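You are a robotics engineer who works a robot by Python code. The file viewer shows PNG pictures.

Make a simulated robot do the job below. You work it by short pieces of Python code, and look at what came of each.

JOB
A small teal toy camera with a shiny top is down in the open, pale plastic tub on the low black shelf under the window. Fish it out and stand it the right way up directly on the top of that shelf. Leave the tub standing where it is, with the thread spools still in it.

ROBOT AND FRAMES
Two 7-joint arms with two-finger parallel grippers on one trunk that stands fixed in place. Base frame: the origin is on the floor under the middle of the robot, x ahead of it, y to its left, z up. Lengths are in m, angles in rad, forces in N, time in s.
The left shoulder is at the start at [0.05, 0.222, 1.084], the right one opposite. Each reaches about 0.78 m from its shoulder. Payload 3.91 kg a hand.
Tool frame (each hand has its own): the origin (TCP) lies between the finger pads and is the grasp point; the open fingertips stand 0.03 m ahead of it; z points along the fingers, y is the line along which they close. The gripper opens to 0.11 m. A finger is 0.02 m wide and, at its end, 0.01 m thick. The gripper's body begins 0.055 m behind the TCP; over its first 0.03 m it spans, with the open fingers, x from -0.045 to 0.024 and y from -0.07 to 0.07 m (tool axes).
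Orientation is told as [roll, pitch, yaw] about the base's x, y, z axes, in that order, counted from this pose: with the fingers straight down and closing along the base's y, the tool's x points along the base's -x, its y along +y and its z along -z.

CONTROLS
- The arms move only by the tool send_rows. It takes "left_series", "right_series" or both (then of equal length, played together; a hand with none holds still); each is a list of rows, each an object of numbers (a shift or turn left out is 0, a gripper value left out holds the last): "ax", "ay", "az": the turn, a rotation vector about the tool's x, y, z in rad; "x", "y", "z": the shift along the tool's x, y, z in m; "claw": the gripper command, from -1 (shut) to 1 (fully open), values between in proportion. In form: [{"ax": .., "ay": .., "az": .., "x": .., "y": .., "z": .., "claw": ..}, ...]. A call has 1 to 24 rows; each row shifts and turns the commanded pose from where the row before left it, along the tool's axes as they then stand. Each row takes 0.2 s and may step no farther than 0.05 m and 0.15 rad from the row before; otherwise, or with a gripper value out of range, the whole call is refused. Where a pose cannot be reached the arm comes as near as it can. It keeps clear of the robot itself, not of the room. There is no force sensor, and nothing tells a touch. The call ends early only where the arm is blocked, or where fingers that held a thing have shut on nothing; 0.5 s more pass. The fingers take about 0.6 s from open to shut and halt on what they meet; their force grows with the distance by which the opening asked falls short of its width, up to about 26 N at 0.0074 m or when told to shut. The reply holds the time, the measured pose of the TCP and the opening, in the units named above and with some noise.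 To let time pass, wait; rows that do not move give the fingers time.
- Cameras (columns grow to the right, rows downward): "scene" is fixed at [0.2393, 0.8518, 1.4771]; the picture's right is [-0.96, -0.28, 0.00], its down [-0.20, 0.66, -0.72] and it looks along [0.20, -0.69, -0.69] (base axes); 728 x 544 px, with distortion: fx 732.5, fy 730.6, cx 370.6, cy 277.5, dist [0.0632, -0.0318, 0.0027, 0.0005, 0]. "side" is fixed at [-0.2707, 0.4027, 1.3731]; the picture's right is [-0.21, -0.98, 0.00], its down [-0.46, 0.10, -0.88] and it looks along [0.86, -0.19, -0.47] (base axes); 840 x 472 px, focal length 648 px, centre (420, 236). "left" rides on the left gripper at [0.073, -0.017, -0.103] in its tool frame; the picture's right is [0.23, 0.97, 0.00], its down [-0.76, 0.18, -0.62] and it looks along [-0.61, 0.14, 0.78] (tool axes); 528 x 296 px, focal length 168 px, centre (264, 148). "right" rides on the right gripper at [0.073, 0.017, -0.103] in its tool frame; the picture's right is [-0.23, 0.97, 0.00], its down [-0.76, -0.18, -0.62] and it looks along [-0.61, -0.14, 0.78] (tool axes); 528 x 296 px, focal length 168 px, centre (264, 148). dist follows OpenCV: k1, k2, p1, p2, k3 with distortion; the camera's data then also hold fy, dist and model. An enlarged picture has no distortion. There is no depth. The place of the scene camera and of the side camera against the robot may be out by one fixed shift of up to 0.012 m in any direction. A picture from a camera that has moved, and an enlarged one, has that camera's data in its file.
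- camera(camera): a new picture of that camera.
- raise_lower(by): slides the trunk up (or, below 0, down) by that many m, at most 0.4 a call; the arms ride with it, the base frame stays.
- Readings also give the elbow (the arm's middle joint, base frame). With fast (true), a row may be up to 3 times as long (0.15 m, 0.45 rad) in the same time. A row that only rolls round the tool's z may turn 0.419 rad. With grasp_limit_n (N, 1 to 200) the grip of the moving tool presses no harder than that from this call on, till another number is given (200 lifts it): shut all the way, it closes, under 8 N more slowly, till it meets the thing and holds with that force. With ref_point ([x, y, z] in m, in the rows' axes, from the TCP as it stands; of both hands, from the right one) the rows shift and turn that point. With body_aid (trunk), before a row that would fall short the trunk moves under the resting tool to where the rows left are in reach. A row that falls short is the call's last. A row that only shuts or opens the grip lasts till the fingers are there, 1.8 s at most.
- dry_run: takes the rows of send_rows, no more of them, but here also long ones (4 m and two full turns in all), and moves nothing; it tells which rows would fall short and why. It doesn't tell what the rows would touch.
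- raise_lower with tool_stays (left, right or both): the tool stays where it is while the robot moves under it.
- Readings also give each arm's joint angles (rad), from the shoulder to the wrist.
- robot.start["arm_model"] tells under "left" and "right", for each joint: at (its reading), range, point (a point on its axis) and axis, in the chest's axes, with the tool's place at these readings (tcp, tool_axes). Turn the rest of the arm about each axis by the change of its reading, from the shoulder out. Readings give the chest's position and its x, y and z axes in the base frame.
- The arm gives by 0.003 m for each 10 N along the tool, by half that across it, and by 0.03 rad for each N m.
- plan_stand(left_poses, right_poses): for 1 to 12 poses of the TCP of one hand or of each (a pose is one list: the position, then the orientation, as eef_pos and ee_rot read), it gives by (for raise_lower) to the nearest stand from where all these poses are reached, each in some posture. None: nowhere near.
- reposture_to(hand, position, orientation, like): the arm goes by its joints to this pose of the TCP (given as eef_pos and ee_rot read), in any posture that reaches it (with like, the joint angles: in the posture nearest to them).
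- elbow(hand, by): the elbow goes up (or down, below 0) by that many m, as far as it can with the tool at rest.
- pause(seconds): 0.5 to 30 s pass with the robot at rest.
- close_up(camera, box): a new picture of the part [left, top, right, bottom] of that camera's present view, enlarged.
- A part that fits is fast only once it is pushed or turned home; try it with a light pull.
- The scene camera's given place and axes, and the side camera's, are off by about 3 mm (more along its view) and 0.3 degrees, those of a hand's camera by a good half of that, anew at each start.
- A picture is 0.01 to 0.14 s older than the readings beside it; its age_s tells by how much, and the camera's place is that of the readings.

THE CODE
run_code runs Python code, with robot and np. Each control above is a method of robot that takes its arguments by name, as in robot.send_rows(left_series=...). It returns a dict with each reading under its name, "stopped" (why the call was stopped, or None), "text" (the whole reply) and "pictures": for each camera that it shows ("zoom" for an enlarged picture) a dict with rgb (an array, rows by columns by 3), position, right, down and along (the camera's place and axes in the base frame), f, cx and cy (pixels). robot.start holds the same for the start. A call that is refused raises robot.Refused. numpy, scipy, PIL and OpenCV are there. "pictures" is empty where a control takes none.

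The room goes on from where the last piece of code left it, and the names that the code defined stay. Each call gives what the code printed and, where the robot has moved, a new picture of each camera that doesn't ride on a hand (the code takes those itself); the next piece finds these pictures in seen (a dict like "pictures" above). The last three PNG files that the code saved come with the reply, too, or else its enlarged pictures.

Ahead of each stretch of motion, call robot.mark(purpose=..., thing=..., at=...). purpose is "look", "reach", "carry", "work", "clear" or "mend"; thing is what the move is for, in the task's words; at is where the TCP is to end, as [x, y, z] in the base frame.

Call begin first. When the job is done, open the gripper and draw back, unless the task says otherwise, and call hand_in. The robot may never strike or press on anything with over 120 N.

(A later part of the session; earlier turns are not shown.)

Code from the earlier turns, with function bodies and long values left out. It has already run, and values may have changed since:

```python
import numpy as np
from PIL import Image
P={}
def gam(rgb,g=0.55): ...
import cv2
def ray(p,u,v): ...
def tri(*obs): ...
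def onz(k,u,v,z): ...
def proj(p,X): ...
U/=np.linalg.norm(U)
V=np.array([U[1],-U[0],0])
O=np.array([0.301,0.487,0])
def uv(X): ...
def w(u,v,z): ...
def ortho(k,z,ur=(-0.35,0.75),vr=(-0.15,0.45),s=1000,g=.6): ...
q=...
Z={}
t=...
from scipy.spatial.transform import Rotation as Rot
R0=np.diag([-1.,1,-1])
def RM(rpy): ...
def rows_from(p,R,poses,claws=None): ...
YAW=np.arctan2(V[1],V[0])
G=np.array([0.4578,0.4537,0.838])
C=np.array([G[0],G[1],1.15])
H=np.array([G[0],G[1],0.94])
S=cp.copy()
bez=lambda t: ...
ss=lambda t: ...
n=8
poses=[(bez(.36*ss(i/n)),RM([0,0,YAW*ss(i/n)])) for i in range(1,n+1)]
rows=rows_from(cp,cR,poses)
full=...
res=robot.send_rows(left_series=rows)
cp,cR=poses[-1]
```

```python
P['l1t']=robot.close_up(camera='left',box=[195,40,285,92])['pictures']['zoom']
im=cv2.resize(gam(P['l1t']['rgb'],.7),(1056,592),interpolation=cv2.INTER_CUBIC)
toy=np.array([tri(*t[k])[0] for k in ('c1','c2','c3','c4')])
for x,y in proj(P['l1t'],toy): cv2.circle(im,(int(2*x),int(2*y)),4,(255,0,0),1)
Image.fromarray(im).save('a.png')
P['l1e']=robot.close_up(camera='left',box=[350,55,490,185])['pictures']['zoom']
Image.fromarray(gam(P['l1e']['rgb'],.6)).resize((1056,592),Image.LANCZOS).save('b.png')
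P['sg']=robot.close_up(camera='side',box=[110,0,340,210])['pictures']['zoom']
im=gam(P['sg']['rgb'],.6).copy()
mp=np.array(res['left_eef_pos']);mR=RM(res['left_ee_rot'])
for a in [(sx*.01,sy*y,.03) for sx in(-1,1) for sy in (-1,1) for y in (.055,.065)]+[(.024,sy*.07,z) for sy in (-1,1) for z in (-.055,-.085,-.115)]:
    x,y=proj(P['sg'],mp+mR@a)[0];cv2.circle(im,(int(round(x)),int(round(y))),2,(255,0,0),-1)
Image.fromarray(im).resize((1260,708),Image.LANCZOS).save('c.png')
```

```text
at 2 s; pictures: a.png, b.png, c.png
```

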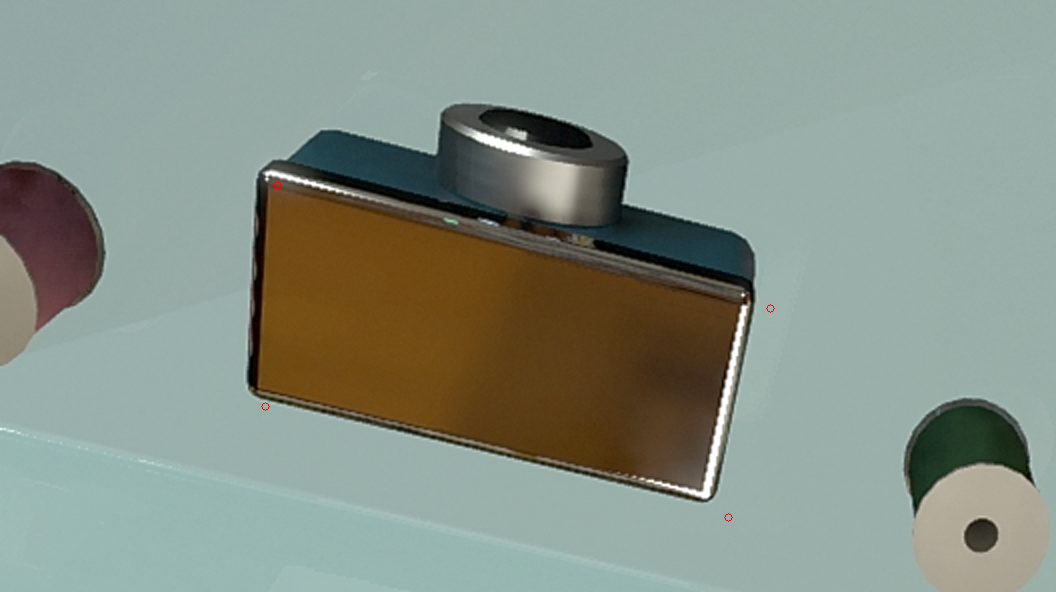

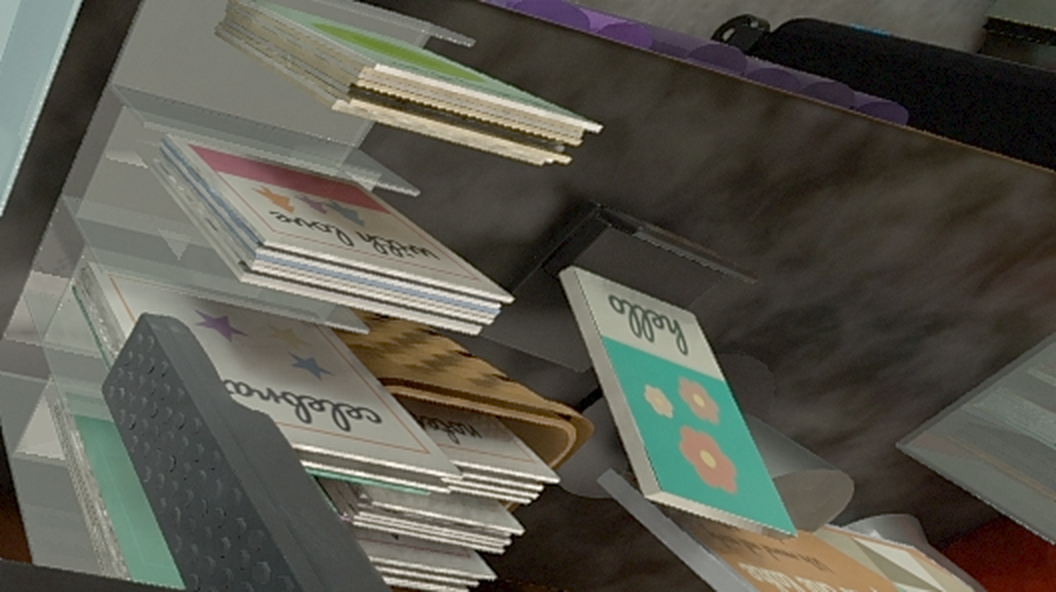

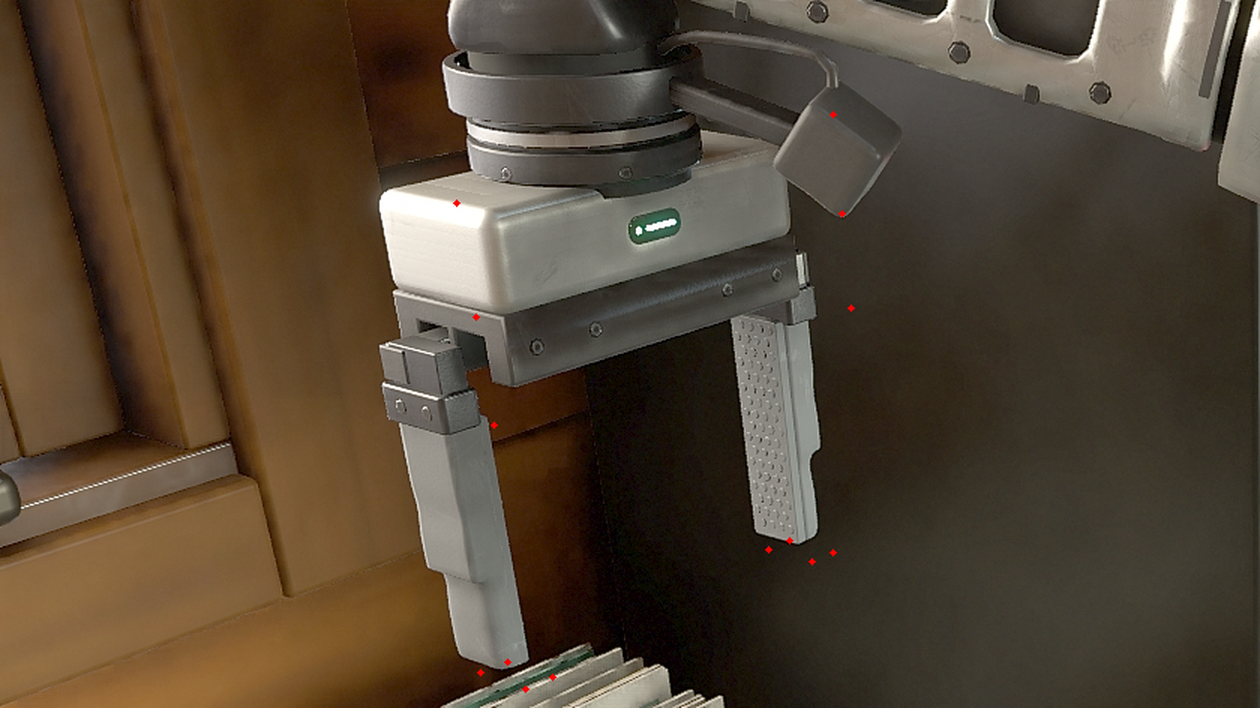

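```python
cs=np.array([onz('l1t',x/2,y/2,.85) for x,y in [(247,393),(261,168),(752,294),(713,503)]])
print([uv(c) for c in cs],cs.mean(0))
X,e=tri(('lz4',514,69),('l1e',322,249));print('hello top',uv(X),e)
X,e=tri(('lz3',478,68),('l1e',257,150));print('love far',uv(X),e)
X,e=tri(('lz3',417.5,42),('l1e',210,96));print('divider far',uv(X),e)
print('think far',uv(onz('l1e',301,64,.935)))
G=np.array([*cs.mean(0)[:2],0.838])
cp,cR=mp.copy(),mR.copy()
S=cp.copy();H=np.array([G[0],G[1],0.905]);C=np.array([G[0],G[1],1.08])
n=10
poses=[(bez(ss(i/n)),RM([0,0,YAW])) for i in range(1,n+1)]
rows=rows_from(cp,cR,poses)
robot.mark(purpose='reach',thing='teal toy camera',at=G.tolist())
res=robot.send_rows(left_series=rows);print(res['text']);cp,cR=poses[-1];print(cp)
P['left2']=robot.camera(camera='left')['pictures']['left']
Image.fromarray(gam(P['left2']['rgb'],.7)).resize((1056,592),Image.LANCZOS).save('a.png')
P['l2t']=robot.close_up(camera='left',box=[160,40,360,160])['pictures']['zoom']
im=cv2.resize(gam(P['l2t']['rgb'],.7),(1056,592),interpolation=cv2.INTER_CUBIC)
mp=np.array(res['left_eef_pos']);mR=RM(res['left_ee_rot'])
for x,y in proj(P['l2t'],np.vstack([cs]+[mp+mR@(sx*.01,sy*.055,.03) for sx in(-1,1) for sy in (-1,1)])): cv2.circle(im,(int(2*x),int(2*y)),4,(255,0,0),1)
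Image.fromarray(im).save('b.png')
```

```text
[array([-0.1828,  0.1056,  0.85  ]), array([-0.1823,  0.0667,  0.85  ]), array([-0.0933,  0.067 ,  0.85  ]), array([-0.0928,  0.1057,  0.85  ])] [0.4593 0.4501 0.85  ]
hello top [0.3518 0.1563 0.9508] [0.0003 0.0003]
love far [0.1923 0.071  0.9579] [0.0003 0.0003]
divider far [0.2003 0.061  0.8675] [0.0003 0.0003]
think far [0.1939 0.0083 0.935 ]
clock: 4.5
left_eef_pos: [0.4597, 0.4505, 0.9078]
left_ee_rot: [-0.005, 0.006, 0.782]
left_grip_width: 0.1102
left_joint angles: [1.724, -0.175, 1.738, 1.419, 1.398, 1.463, 2.702]
left_elbow: [0.342, 0.1885, 1.1281]
right_eef_pos: [0.3395, 0.0372, 1.1662]
right_ee_rot: [0.0, 0.0, 0.001]
right_grip_width: 0.11
right_joint angles: [2.079, 0.066, -1.241, 1.398, -1.093, 1.972, -1.625]
right_elbow: [0.3073, -0.2216, 1.2357]
left joints allow a turn about the tool's z of: [6.109, -0.175]
trunk travel left (down, up): [-0.326, 0.157]
chest position: [-0.0009, 0.0007, 1.0849]
chest axes: [[1.0, 0.0, 0.0], [0.0, 1.0, 0.0], [0.0, 0.0, 1.0]]
[0.4593 0.4501 0.905 ]
at 4 s; pictures: scene, side, a.png, b.png
```

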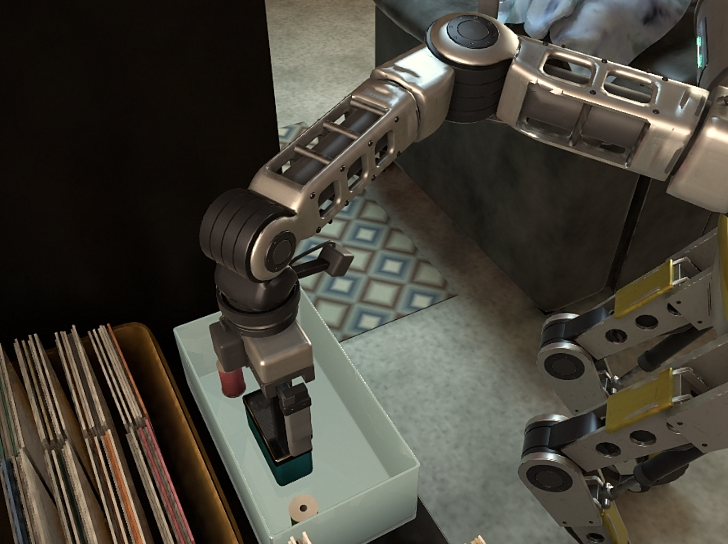

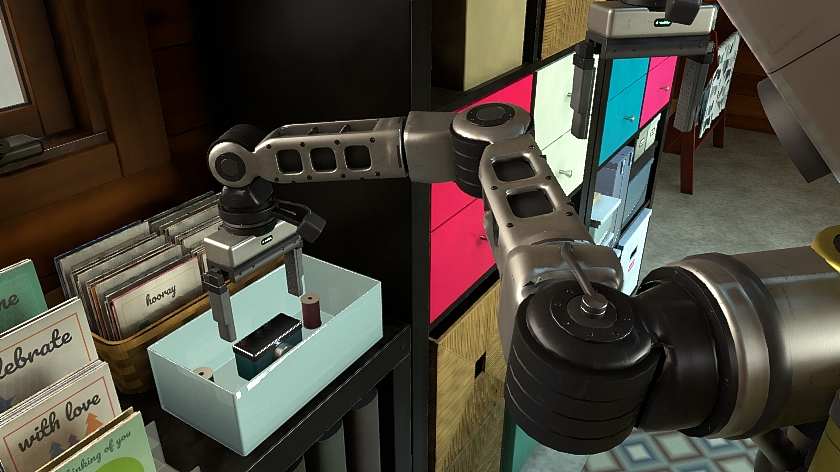

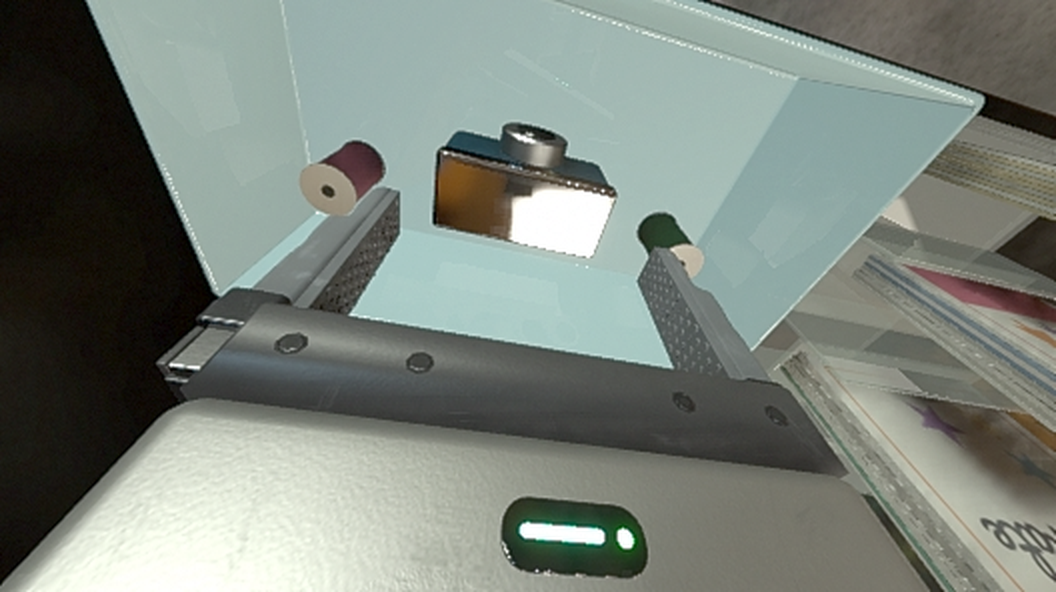

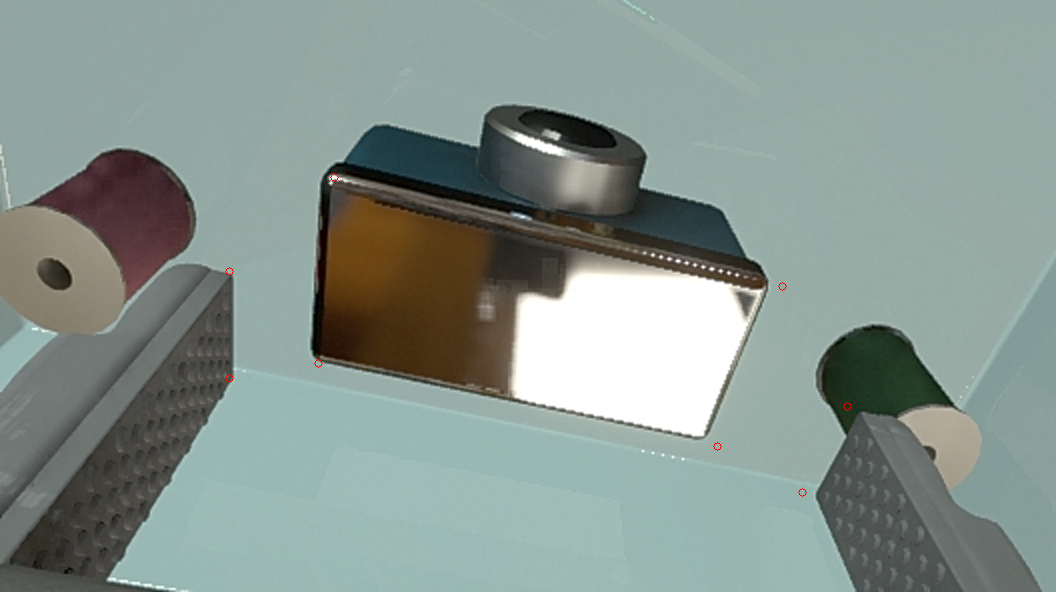

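```python
a=[(247,393),(261,168),(752,294),(713,503)];b=[(311,359),(324,177),(769,283),(707,439)]
cs2=np.array([tri(('l1t',p[0]/2,p[1]/2),('l2t',q[0]/2,q[1]/2))[0] for p,q in zip(a,b)]);print([uv(c) for c in cs2])
cs3=np.array([onz('l2t',q[0]/2,q[1]/2,.849) for q in b]);print([uv(c) for c in cs3])
ft=np.array([onz('l2t',x/2,y/2,mp[2]-.03) for x,y in [(232,272),(234,376),(862,413),(817,496)]]);print([uv(c) for c in ft])
off=cs3.mean(0)-ft.mean(0);print('off u,v',off@U,off@V)
du=float(np.clip(off@U,-.004,.004));dv=float(np.clip(off@V-.001,-.004,.004))
G=cp+du*U+dv*V;G[2]=0.837
n=5
poses=[(np.r_[(cp+(G-cp)*ss(min(1,i/2)))[:2],cp[2]+(G[2]-cp[2])*ss(i/n)],cR) for i in range(1,n+1)]
robot.mark(purpose='reach',thing='teal toy camera',at=G.tolist())
res=robot.send_rows(left_series=rows_from(cp,cR,poses));cp,cR=poses[-1];print(res['stopped'],res['left_eef_pos'],res['left_ee_rot'],cp)
P['left3']=robot.camera(camera='left')['pictures']['left']
Image.fromarray(gam(P['left3']['rgb'],.7)).resize((1056,592),Image.LANCZOS).save('a.png')
if res['stopped'] is None and np.linalg.norm(np.array(res['left_eef_pos'])-cp)<.005:
    res=robot.send_rows(left_series=[dict(claw=-1)],grasp_limit_n=16);print(res['text'])
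    grasp=res
    P['left4']=robot.camera(camera='left')['pictures']['left']
    Image.fromarray(gam(P['left4']['rgb'],.7)).resize((1056,592),Image.LANCZOS).save('b.png')
```

```text
[array([-0.1845,  0.1072,  0.8456]), array([-0.1833,  0.0669,  0.8498]), array([-0.0932,  0.0693,  0.8417]), array([-0.0927,  0.1086,  0.8418])]
[array([-0.1846,  0.1054,  0.849 ]), array([-0.1844,  0.0674,  0.849 ]), array([-0.0958,  0.0673,  0.849 ]), array([-0.0953,  0.1049,  0.849 ])]
[array([-0.1926,  0.0767,  0.8778]), array([-0.1923,  0.0961,  0.8778]), array([-0.0799,  0.0772,  0.8778]), array([-0.08  ,  0.0965,  0.8778])]
off u,v -0.0038534242476614355 -0.00037640821158890455
None [0.4605, 0.4454, 0.8388] [-0.005, 0.006, 0.782] [0.4611 0.4464 0.837 ]
clock: 6.9
left_eef_pos: [0.4605, 0.4455, 0.8388]
left_ee_rot: [-0.005, 0.006, 0.782]
left_grip_width: 0.0917
left_joint angles: [1.607, -0.175, 1.81, 1.41, 1.496, 1.353, 2.7]
left_elbow: [0.3449, 0.1884, 1.0897]
right_eef_pos: [0.3395, 0.0371, 1.1662]
right_ee_rot: [0.0, 0.0, 0.001]
right_grip_width: 0.11
right_joint angles: [2.079, 0.066, -1.241, 1.398, -1.093, 1.972, -1.625]
right_elbow: [0.3073, -0.2216, 1.2357]
left joints allow a turn about the tool's z of: [5.76, -0.175]
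trunk travel left (down, up): [-0.326, 0.157]
chest position: [-0.0009, 0.0007, 1.0849]
chest axes: [[1.0, 0.0, 0.0], [0.0, 1.0, 0.0], [0.0, 0.0, 1.0]]
at 7 s; pictures: scene, side, a.png, b.png
```

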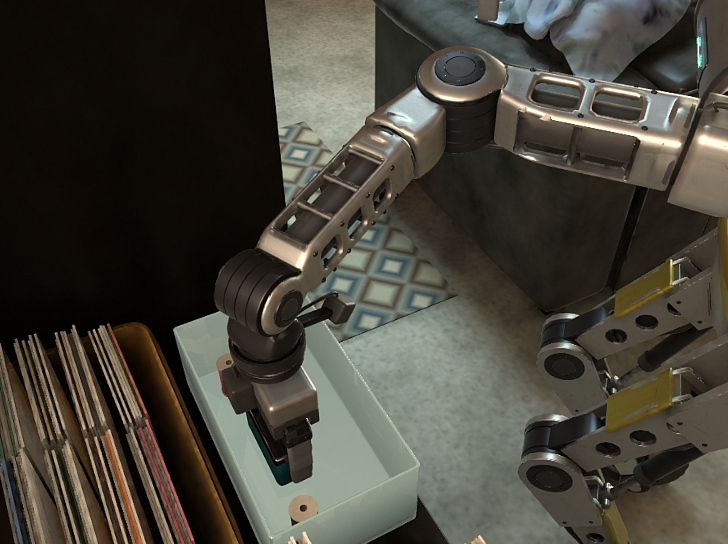

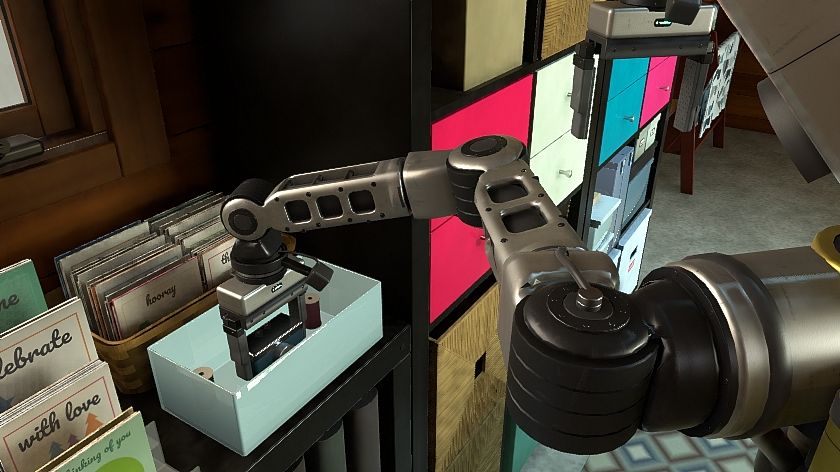

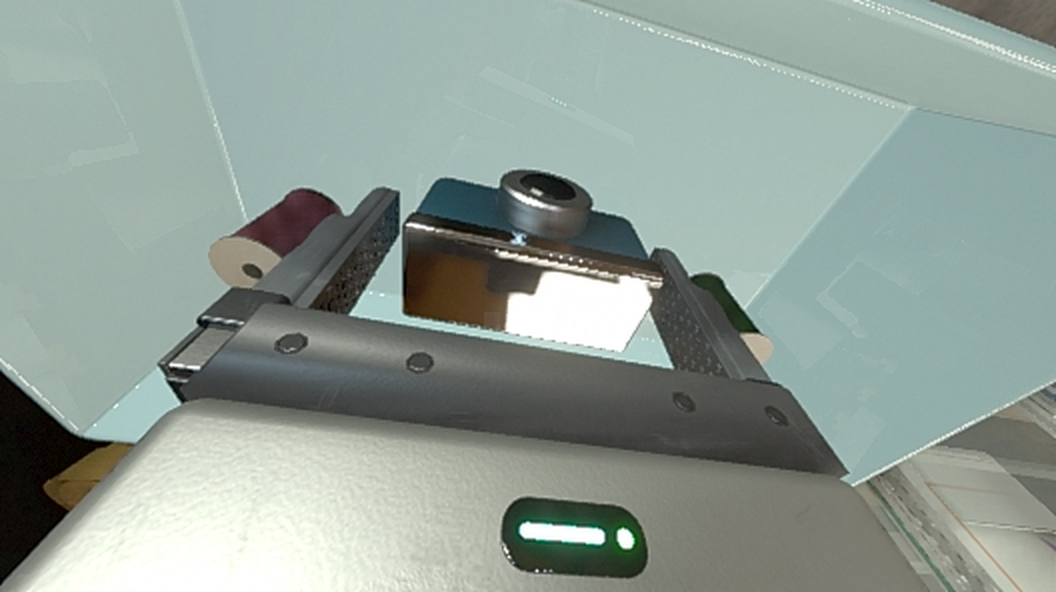

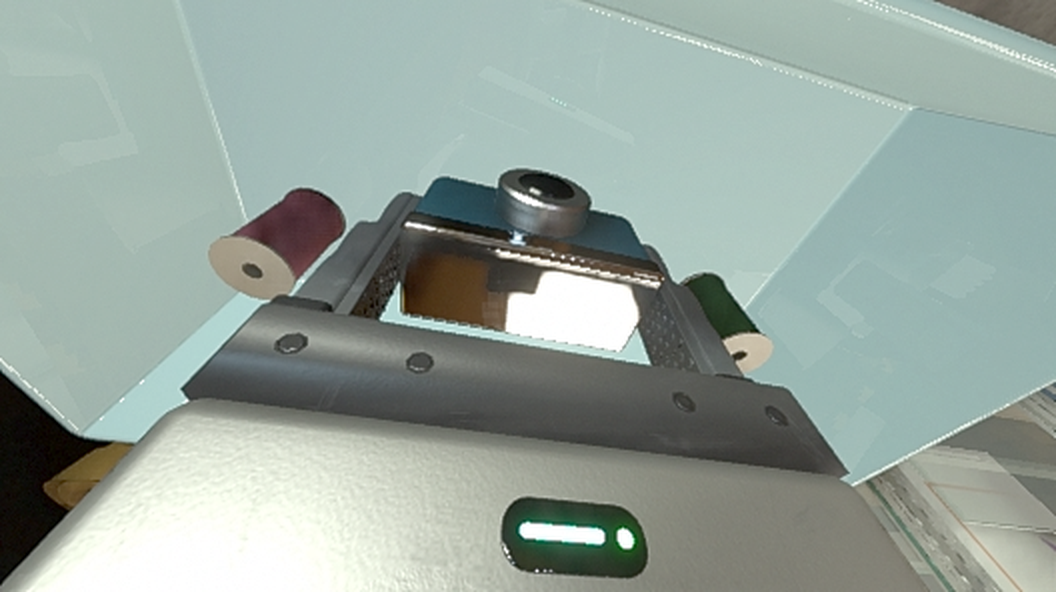

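```python
from scipy.interpolate import BSpline
def spline_path(ctrl,n,k=3):
    ctrl=np.array(ctrl);m=len(ctrl);k=min(k,m-1)
    kn=np.r_[[0]*k,np.linspace(0,1,m-k+1),[1]*k]
    X=BSpline(kn,ctrl,k)(np.linspace(0,1,1000))
    s=np.r_[0,np.cumsum(np.linalg.norm(np.diff(X,axis=0),axis=1))]
    vel=np.minimum(1,np.minimum(np.arange(1,n+1),np.arange(n,0,-1))/4.);f=np.cumsum(vel)/vel.sum()
    return np.stack([np.interp(f*s[-1],s,X[:,j]) for j in range(3)],1)
g=uv(cp)
ctrl=[cp,w(g[0],g[1],.92),w(g[0],g[1]-.005,1.0),w(-.03,.04,1.035),w(.15,.02,1.035),w(.25,.03,1.035),w(.283,.035,1.015)]
path=spline_path(ctrl,20)
for p in path: print(uv(p))
poses=[(p,cR) for p in path];rows=rows_from(cp,cR,poses)
d=robot.dry_run(left_series=rows)['text'];print(d)
if 'every row' in d:
    robot.mark(purpose='carry',thing='teal toy camera',at=w(.285,.035,.835).tolist())
    res=robot.send_rows(left_series=rows);print(res['text']);cp,cR=poses[-1];print(cp)
    P['left5']=robot.camera(camera='left')['pictures']['left']
    Image.fromarray(gam(P['left5']['rgb'],.7)).resize((1056,592),Image.LANCZOS).save('a.png')
    Image.fromarray(ortho('left5',.795,ur=(0.05,0.55),vr=(-.08,0.25),s=2000)).save('b.png')
```

```text
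[-0.1416  0.0849  0.8455]
[-0.1416  0.0848  0.8626]
[-0.1414  0.0844  0.8881]
[-0.1402  0.0833  0.9222]
[-0.1358  0.0805  0.9558]
[-0.1226  0.0743  0.9864]
[-0.098   0.0649  1.0076]
[-0.0677  0.0554  1.0198]
[-0.0354  0.047   1.0268]
[-0.0023  0.0402  1.0309]
[0.0313 0.0348 1.0332]
[0.0651 0.0307 1.0344]
[0.099  0.0278 1.0349]
[0.1331 0.0261 1.035 ]
[0.1672 0.0258 1.0349]
[0.2012 0.0269 1.0341]
[0.2351 0.0293 1.0308]
[0.2598 0.0319 1.0252]
[0.2756 0.0339 1.019 ]
[0.283 0.035 1.015]
every row is in reach
clock: 11.4
left_eef_pos: [0.1278, 0.7133, 1.0139]
left_ee_rot: [-0.005, 0.006, 0.782]
left_grip_width: 0.0917
left_joint angles: [2.201, 0.747, 1.379, 1.15, 1.054, 1.534, 1.991]
left_elbow: [0.2126, 0.4388, 1.2076]
right_eef_pos: [0.3396, 0.0373, 1.1662]
right_ee_rot: [0.0, 0.0, 0.001]
right_grip_width: 0.11
right_joint angles: [2.08, 0.065, -1.241, 1.393, -1.091, 1.976, -1.627]
right_elbow: [0.3082, -0.2235, 1.2369]
left joints allow a turn about the tool's z of: [5.411, -1.047]
trunk travel left (down, up): [-0.326, 0.157]
chest position: [0.0002, 0.0013, 1.0828]
chest axes: [[1.0, 0.0, 0.0], [0.0, 1.0, -0.0002], [0.0, 0.0002, 1.0]]
[0.1263 0.7124 1.015 ]
at 11 s; pictures: scene, side, a.png, b.png
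```

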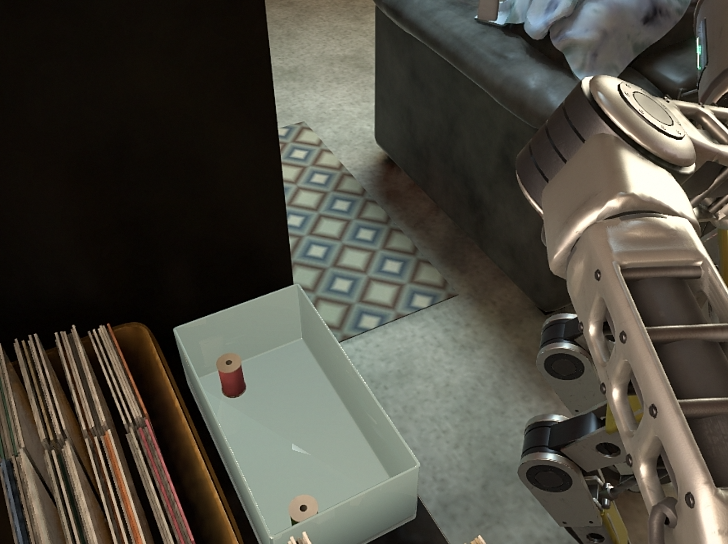

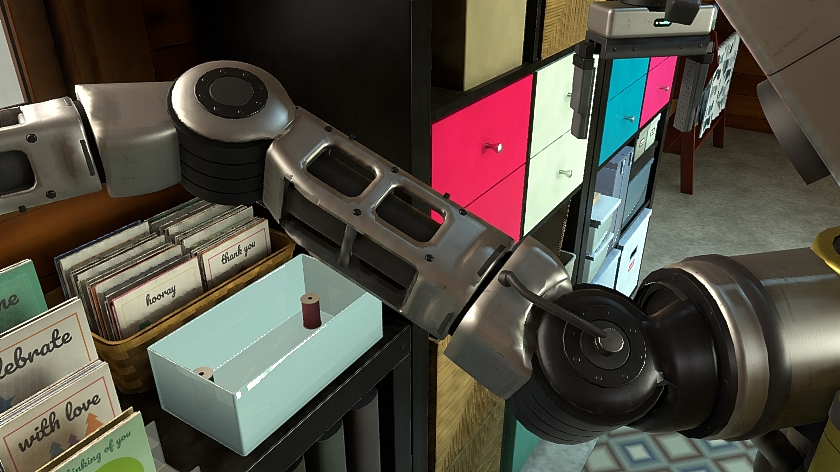

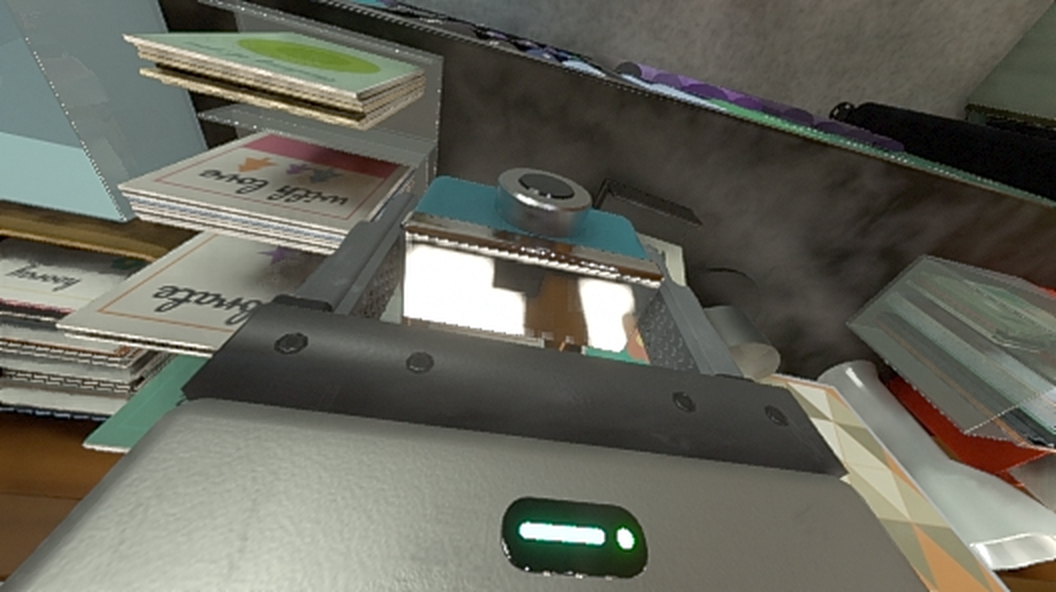

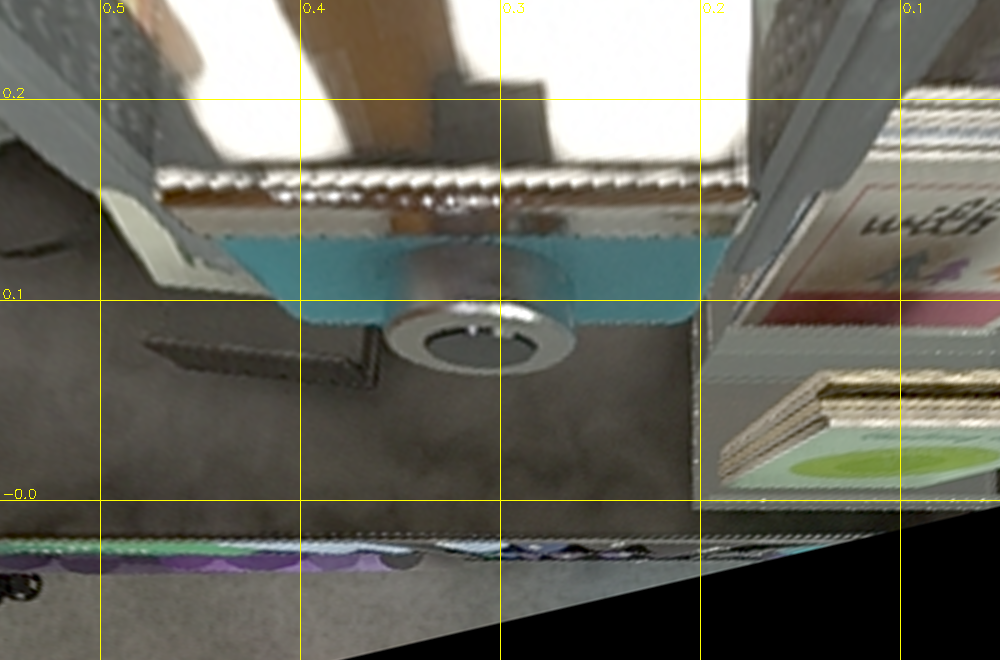

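```python
P['l5z']=robot.close_up(camera='left',box=[190,10,370,120])['pictures']['zoom']
Image.fromarray(gam(P['l5z']['rgb'],.6)).resize((1056,592),Image.LANCZOS).save('a.png')
P['dz5']=robot.close_up(camera='side',box=[140,245,400,465])['pictures']['zoom']
Image.fromarray(gam(P['dz5']['rgb'],.7)).save('b.png')
P['sz5']=robot.close_up(camera='scene',box=[160,275,460,544])['pictures']['zoom']
Image.fromarray(gam(P['sz5']['rgb'],.7)).save('c.png')
```

```text
at 11 s; pictures: a.png, b.png, c.png
```

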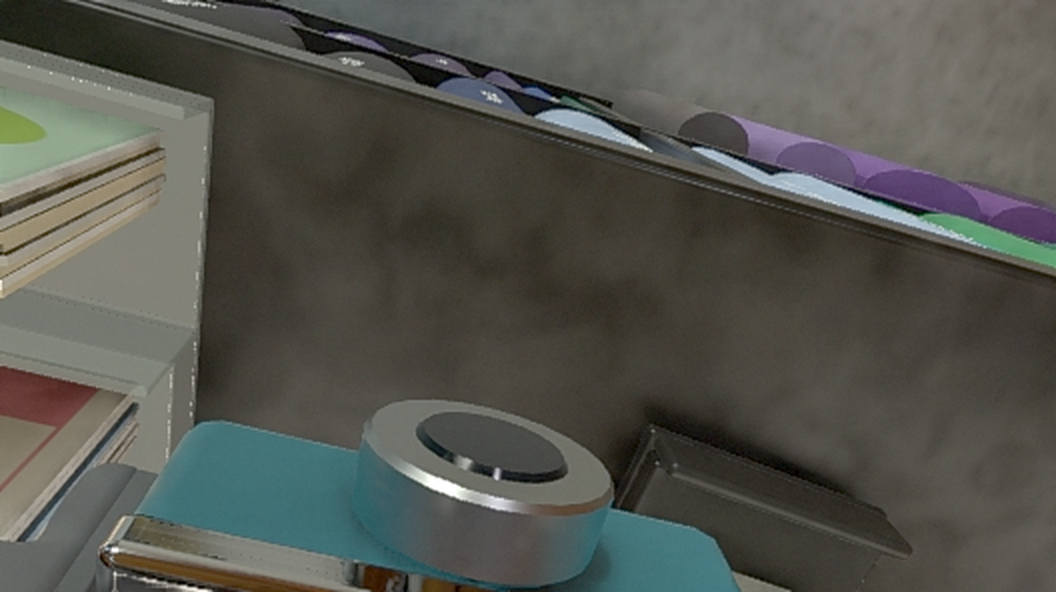

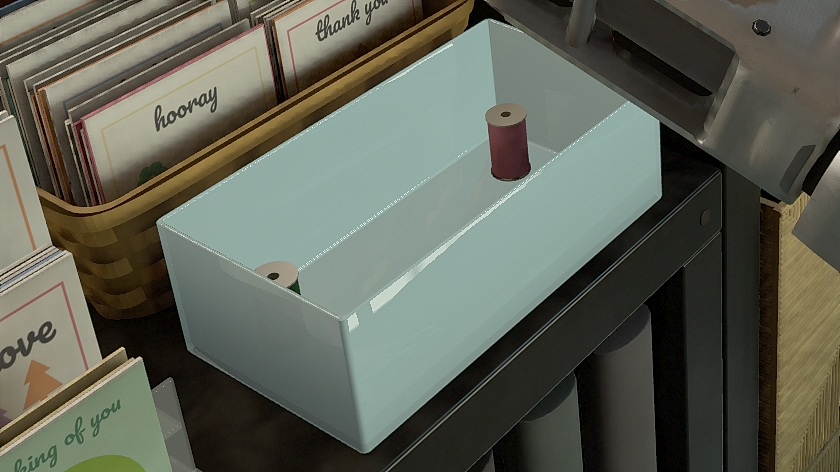

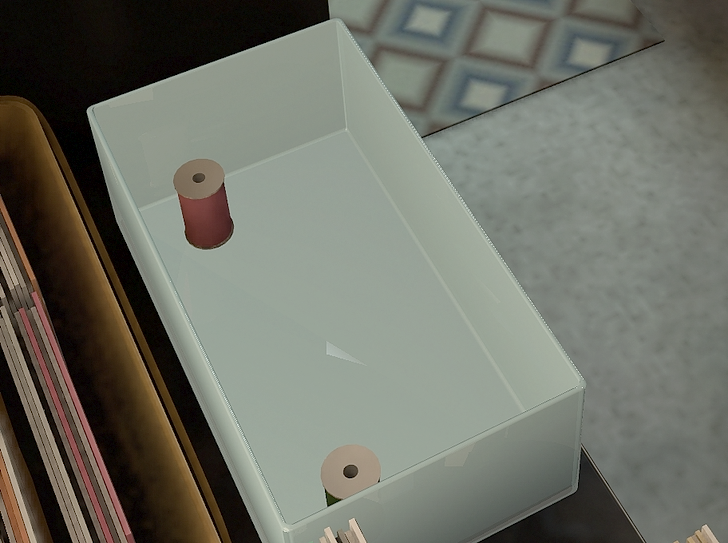

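```python
def onv(k,x,y,v):
    o,d=ray(P[k],x,y);return o+d*(v-(o-O)@V)/(d@V)
def onu(k,x,y,u):
    o,d=ray(P[k],x,y);return o+d*(u-(o-O)@U)/(d@U)
def lineU(*obs):
    A=[];b=[]
    for k,x,y in obs:
        o,d=ray(P[k],x,y);o=uv(o);n=np.array([d[2],-(d@V)]);n/=np.linalg.norm(n);A.append(n);b.append(n@o[1:])
    return np.linalg.lstsq(np.array(A),np.array(b),rcond=None)[0]
print('tub floor B',uv(onu('sz5',347,129,-.267)))
print('tub floor back edge',uv(onv('dz5',400,199,.144)))
print('tub outer bottom',uv(onv('dz5',520,320,-.001)),uv(onu('dz5',275,403,.001)))
print('shelf edge fixed',lineU(('sz5',582,447),('sz5',643,541),('dz5',385,470),('dz5',718,170)))
mp=np.array(res['left_eef_pos']);m=uv(mp);print(m)
for v in (-.0175,-.0185,-.0195):
  print('toy bottom',v,uv(onv('l5z',215/2,420/2,m[1]+v))-m,uv(onv('l5z',690/2,525/2,m[1]+v))-m)
print('rack corner',*[f(x) for f,x in zip((uv,lambda e:e),tri(('l5z',213/2,99/2),('l1e',435/2,24/2)))])
print('easel corner',*[f(x) for f,x in zip((uv,lambda e:e),tri(('l5z',651/2,425/2),('l1e',594/2,202/2)))])
# tub rim C and spool by hand camera only, to tie the two frames
for nm,o in {'C':[('left2',985/2,99/2),('l1z',227/2,171/2),('lz3',335/2,209/2)],'red':[('l2t',54/2,273/2),('left4',253/2,270/2),('lz',156.5,226.5),('left1',381/2,131/2)],'green':[('l1t',981/2,535/2),('left4',740/2,356/2),('lz3',374/2,438/2)]}.items():
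    X,e=tri(*o);print(nm,uv(X),e)
print('toy bottom line',lineU(('l1t',335/2,130/2),('l1t',730/2,231/2),('l2t',385/2,125/2),('l2t',715/2,205/2),('left3',447/2,178/2),('left3',622/2,215/2)))
```

```text
tub floor B [-0.267   0.0016  0.7972]
tub floor back edge [-0.1689  0.144   0.8004]
tub outer bottom [-0.1244 -0.001   0.7976] [0.001  0.0709 0.7957]
shelf edge fixed [-0.0145  0.7947]
[0.2826 0.0367 1.0139]
toy bottom -0.0175 [-0.0399 -0.0175 -0.0353] [ 0.0385 -0.0175 -0.0365]
toy bottom -0.0185 [-0.0395 -0.0185 -0.0327] [ 0.0375 -0.0185 -0.0339]
toy bottom -0.0195 [-0.039  -0.0195 -0.0301] [ 0.0365 -0.0195 -0.0313]
rack corner [ 0.2051 -0.0035  0.7982] [0.0007 0.0007]
easel corner [0.3635 0.0571 0.7966] [0.0012 0.0012]
C [ 0.0005 -0.0043  0.8794] [0.0023 0.0047 0.0066]
red [-0.2382  0.1013  0.8431] [0.0004 0.0013 0.0012 0.0016]
green [-0.0397  0.1026  0.8412] [0.0013 0.0005 0.001 ]
toy bottom line [0.0683 0.7977]
at 11 s; pictures: none, as the robot has not moved
```

```python
T=w(.285,.034,.835)
Tc=T+(cp-mp)
n=12
f=[.02,.09,.21,.36,.52,.67,.80,.89,.945,.975,.99,1]
poses=[(np.r_[(cp+(Tc-cp)*min(1,a*4))[:2],cp[2]+(Tc[2]-cp[2])*a],cR) for a in f]
robot.mark(purpose='carry',thing='teal toy camera',at=T.tolist())
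res=robot.send_rows(left_series=rows_from(cp,cR,poses));print(res['text']);cp,cR=poses[-1];print(cp,T)
P['left6']=robot.camera(camera='left')['pictures']['left']
Image.fromarray(gam(P['left6']['rgb'],.7)).resize((1056,592),Image.LANCZOS).save('a.png')
P['l6z']=robot.close_up(camera='left',box=[190,10,370,120])['pictures']['zoom']
Image.fromarray(gam(P['l6z']['rgb'],.6)).resize((1056,592),Image.LANCZOS).save('b.png')
Image.fromarray(ortho('left6',.795,ur=(0.05,0.55),vr=(-.08,0.25),s=2000)).save('c.png')
```

```text
clock: 14.0
left_eef_pos: [0.1227, 0.7121, 0.8359]
left_ee_rot: [-0.005, 0.006, 0.782]
left_grip_width: 0.0917
left_joint angles: [1.93, 0.885, 1.854, 1.239, 1.134, 1.141, 1.932]
left_elbow: [0.2148, 0.465, 1.1398]
right_eef_pos: [0.3395, 0.0373, 1.1662]
right_ee_rot: [-0.001, 0.0, 0.001]
right_grip_width: 0.11
right_joint angles: [2.079, 0.066, -1.241, 1.396, -1.093, 1.974, -1.627]
right_elbow: [0.3086, -0.2217, 1.233]
left joints allow a turn about the tool's z of: [5.585, -1.047]
trunk travel left (down, up): [-0.326, 0.157]
chest position: [0.0011, -0.0002, 1.0842]
chest axes: [[1.0, 0.0, 0.0], [0.0, 1.0, -0.0002], [0.0, 0.0002, 1.0]]
[0.1226 0.7121 0.8361] [0.1242 0.7131 0.835 ]
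at 14 s; pictures: scene, side, a.png, b.png, c.png
```

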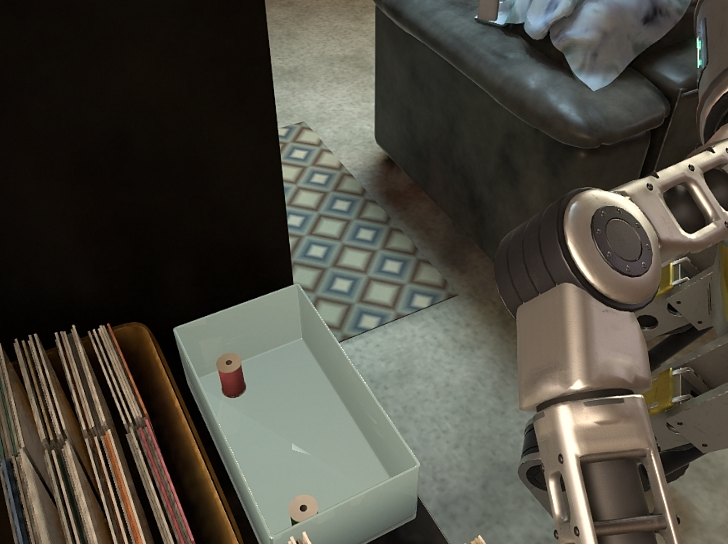

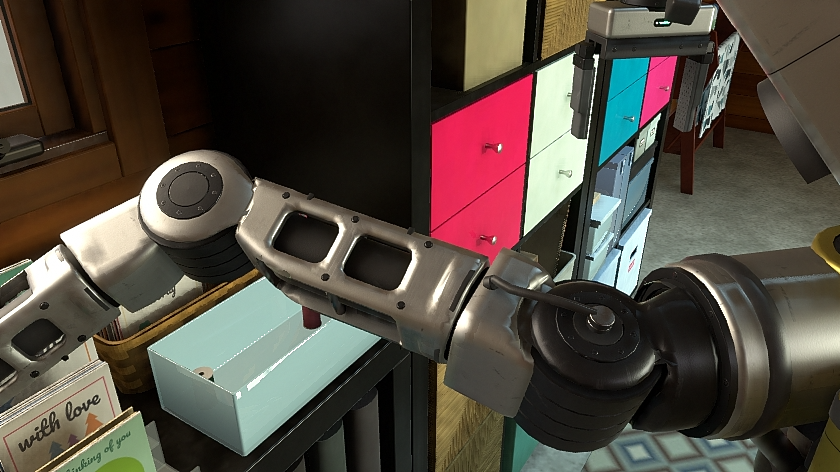

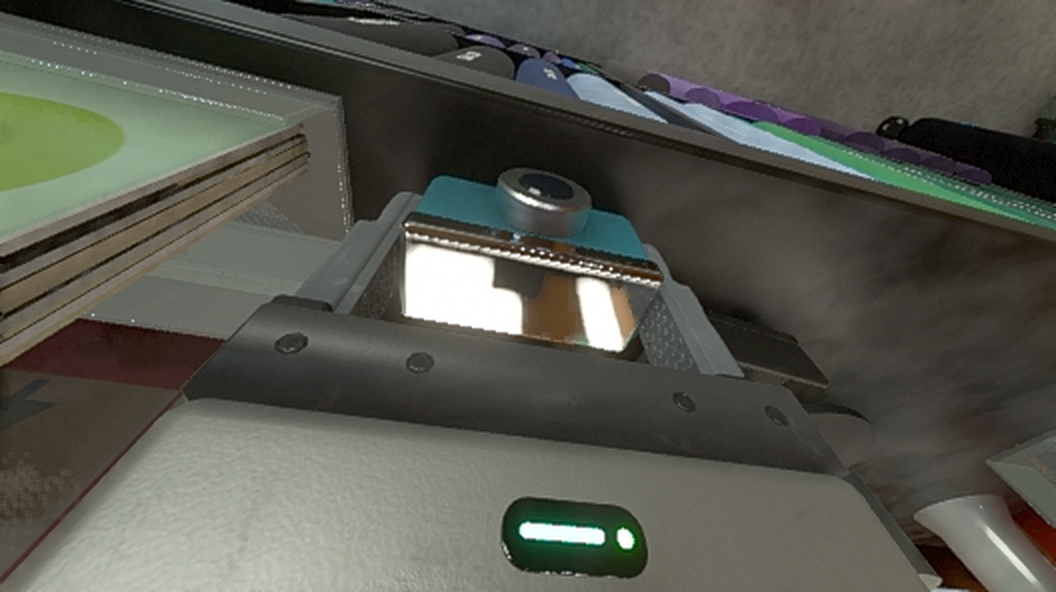

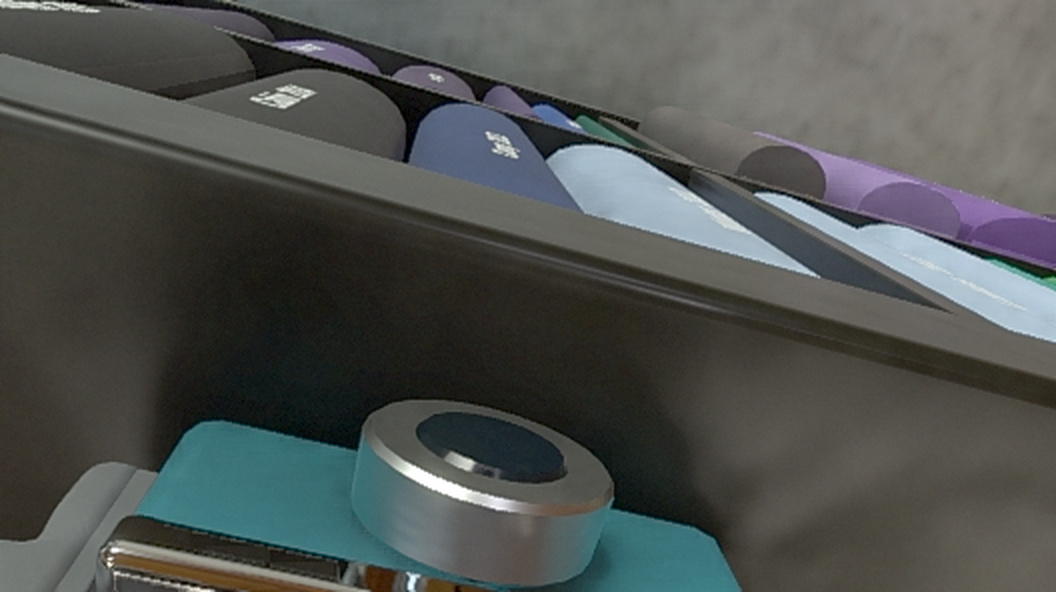

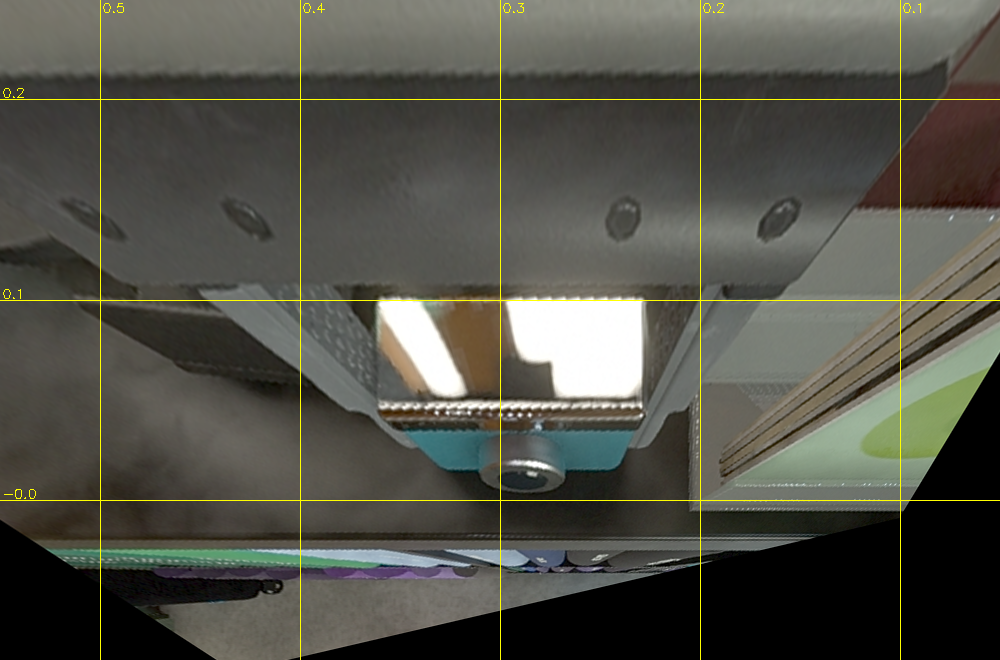

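```python
X,e=tri(('l5z',213/2,99/2),('l1e',435/2,24/2),('left6',342/2,96/2));print(uv(X),e)
robot.mark(purpose='carry',thing='teal toy camera',at=(cp-[0,0,.003]).tolist())
poses=[(cp-[0,0,.0015],cR),(cp-[0,0,.003],cR)]
res=robot.send_rows(left_series=rows_from(cp,cR,poses));cp,cR=poses[-1];print(res['text'],cp)
P['l7z']=robot.close_up(camera='left',box=[190,10,370,120])['pictures']['zoom']
Image.fromarray(gam(P['l7z']['rgb'],.6)).resize((1056,592),Image.LANCZOS).save('b.png')
g6=cv2.cvtColor(P['l6z']['rgb'],cv2.COLOR_RGB2GRAY).astype(np.float32);g7=cv2.cvtColor(P['l7z']['rgb'],cv2.COLOR_RGB2GRAY).astype(np.float32)
print('toy shift',cv2.phaseCorrelate(g6[190:296,160:320],g7[190:296,160:320]),'shelf shift',cv2.phaseCorrelate(g6[20:160,100:420],g7[20:160,100:420]))
```

```text
[ 0.2058 -0.0041  0.7964] [0.001  0.0015 0.0016]
clock: 14.6
left_eef_pos: [0.1228, 0.7135, 0.834]
left_ee_rot: [-0.005, 0.006, 0.782]
left_grip_width: 0.0917
left_joint angles: [1.925, 0.887, 1.859, 1.237, 1.134, 1.138, 1.932]
left_elbow: [0.2137, 0.462, 1.1416]
right_eef_pos: [0.3395, 0.0371, 1.1663]
right_ee_rot: [0.0, 0.0, 0.001]
right_grip_width: 0.11
right_joint angles: [2.079, 0.066, -1.241, 1.396, -1.093, 1.974, -1.627]
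right_elbow: [0.3086, -0.2217, 1.233]
left joints allow a turn about the tool's z of: [5.585, -1.047]
trunk travel left (down, up): [-0.326, 0.157]
chest position: [0.0011, -0.0004, 1.0843]
chest axes: [[1.0, 0.0, 0.0], [0.0, 1.0, 0.0002], [0.0, -0.0002, 1.0]] [0.1226 0.7121 0.8331]
toy shift ((0.11341602044542753, 0.017258479669308713), 0.986596687303649) shelf shift ((-0.2748260418898383, -0.7654865742276797), 1.0074920121166442)
at 15 s; pictures: scene, side, b.png
```

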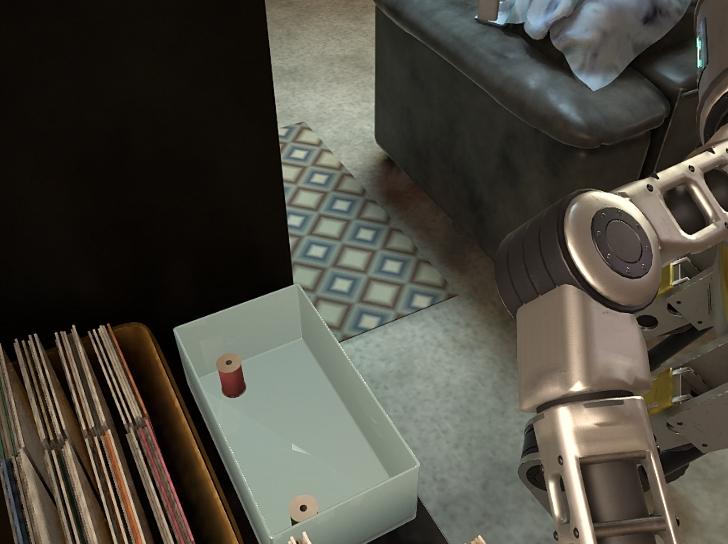

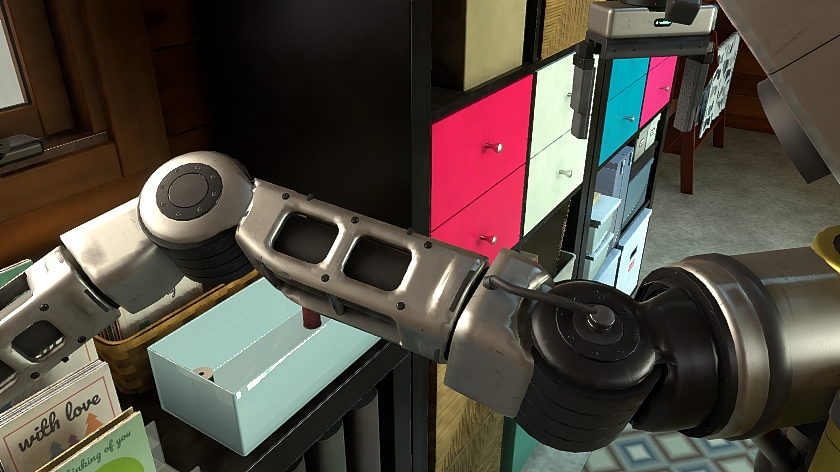

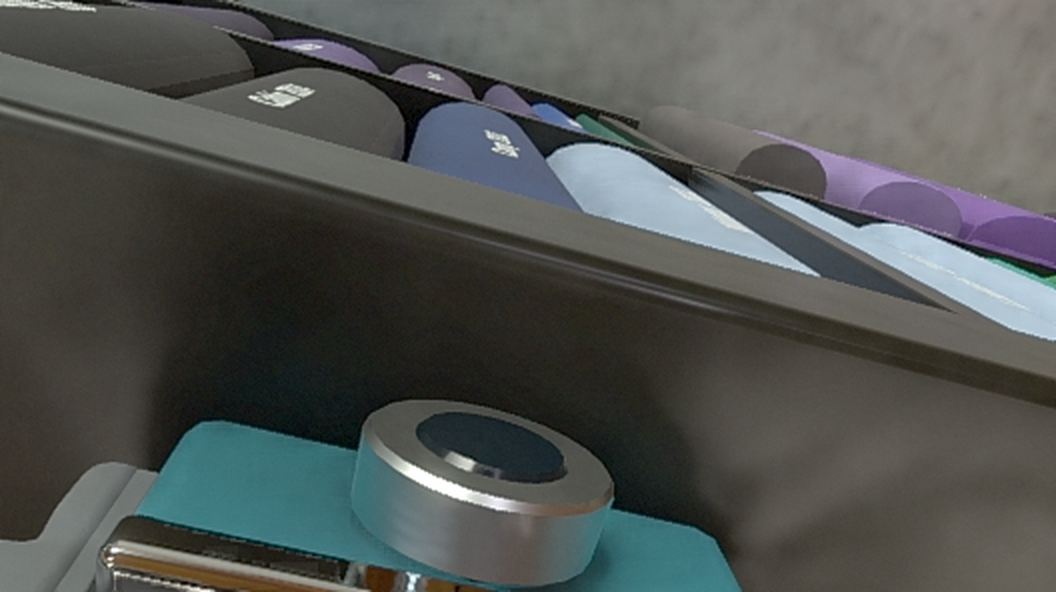

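```python
g=uv(cp);E=w(g[0]-.01,g[1]-.02,1.06)
robot.mark(purpose='clear',thing='teal toy camera',at=E.tolist())
res=robot.send_rows(left_series=[dict(claw=1)]);print(res['left_eef_pos'],res['left_grip_width'])
P['l8z']=robot.close_up(camera='left',box=[190,10,370,120])['pictures']['zoom']
Image.fromarray(gam(P['l8z']['rgb'],.6)).resize((1056,592),Image.LANCZOS).save('a.png')
if res['left_grip_width']>.105:
    path=spline_path([cp,w(g[0],g[1],.92),w(g[0],g[1],.98),w(g[0],g[1],1.03),E],9)
    poses=[(p,cR) for p in path]
    res=robot.send_rows(left_series=rows_from(cp,cR,poses));cp,cR=poses[-1];print(res['text'])
    P['left9']=robot.camera(camera='left')['pictures']['left']
    Image.fromarray(gam(P['left9']['rgb'],.7)).resize((1056,592),Image.LANCZOS).save('b.png')
    P['l9z']=robot.close_up(camera='left',box=[180,30,360,140])['pictures']['zoom']
    Image.fromarray(gam(P['l9z']['rgb'],.6)).resize((1056,592),Image.LANCZOS).save('c.png')
```

```text
[0.1224, 0.7119, 0.8334] 0.1097
clock: 17.4
left_eef_pos: [0.1147, 0.693, 1.0592]
left_ee_rot: [-0.003, 0.004, 0.782]
left_grip_width: 0.1097
left_joint angles: [2.271, 0.674, 1.269, 1.218, 1.014, 1.6, 1.939]
left_elbow: [0.2159, 0.4245, 1.2307]
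right_eef_pos: [0.3395, 0.0372, 1.1662]
right_ee_rot: [-0.001, 0.0, 0.001]
right_grip_width: 0.11
right_joint angles: [2.079, 0.066, -1.241, 1.398, -1.093, 1.972, -1.625]
right_elbow: [0.3069, -0.2241, 1.2335]
left joints allow a turn about the tool's z of: [5.411, -1.047]
trunk travel left (down, up): [-0.326, 0.157]
chest position: [-0.0002, -0.0, 1.0847]
chest axes: [[1.0, 0.0, 0.0], [0.0, 1.0, -0.0001], [0.0, 0.0001, 1.0]]
at 17 s; pictures: scene, side, a.png, b.png, c.png
```

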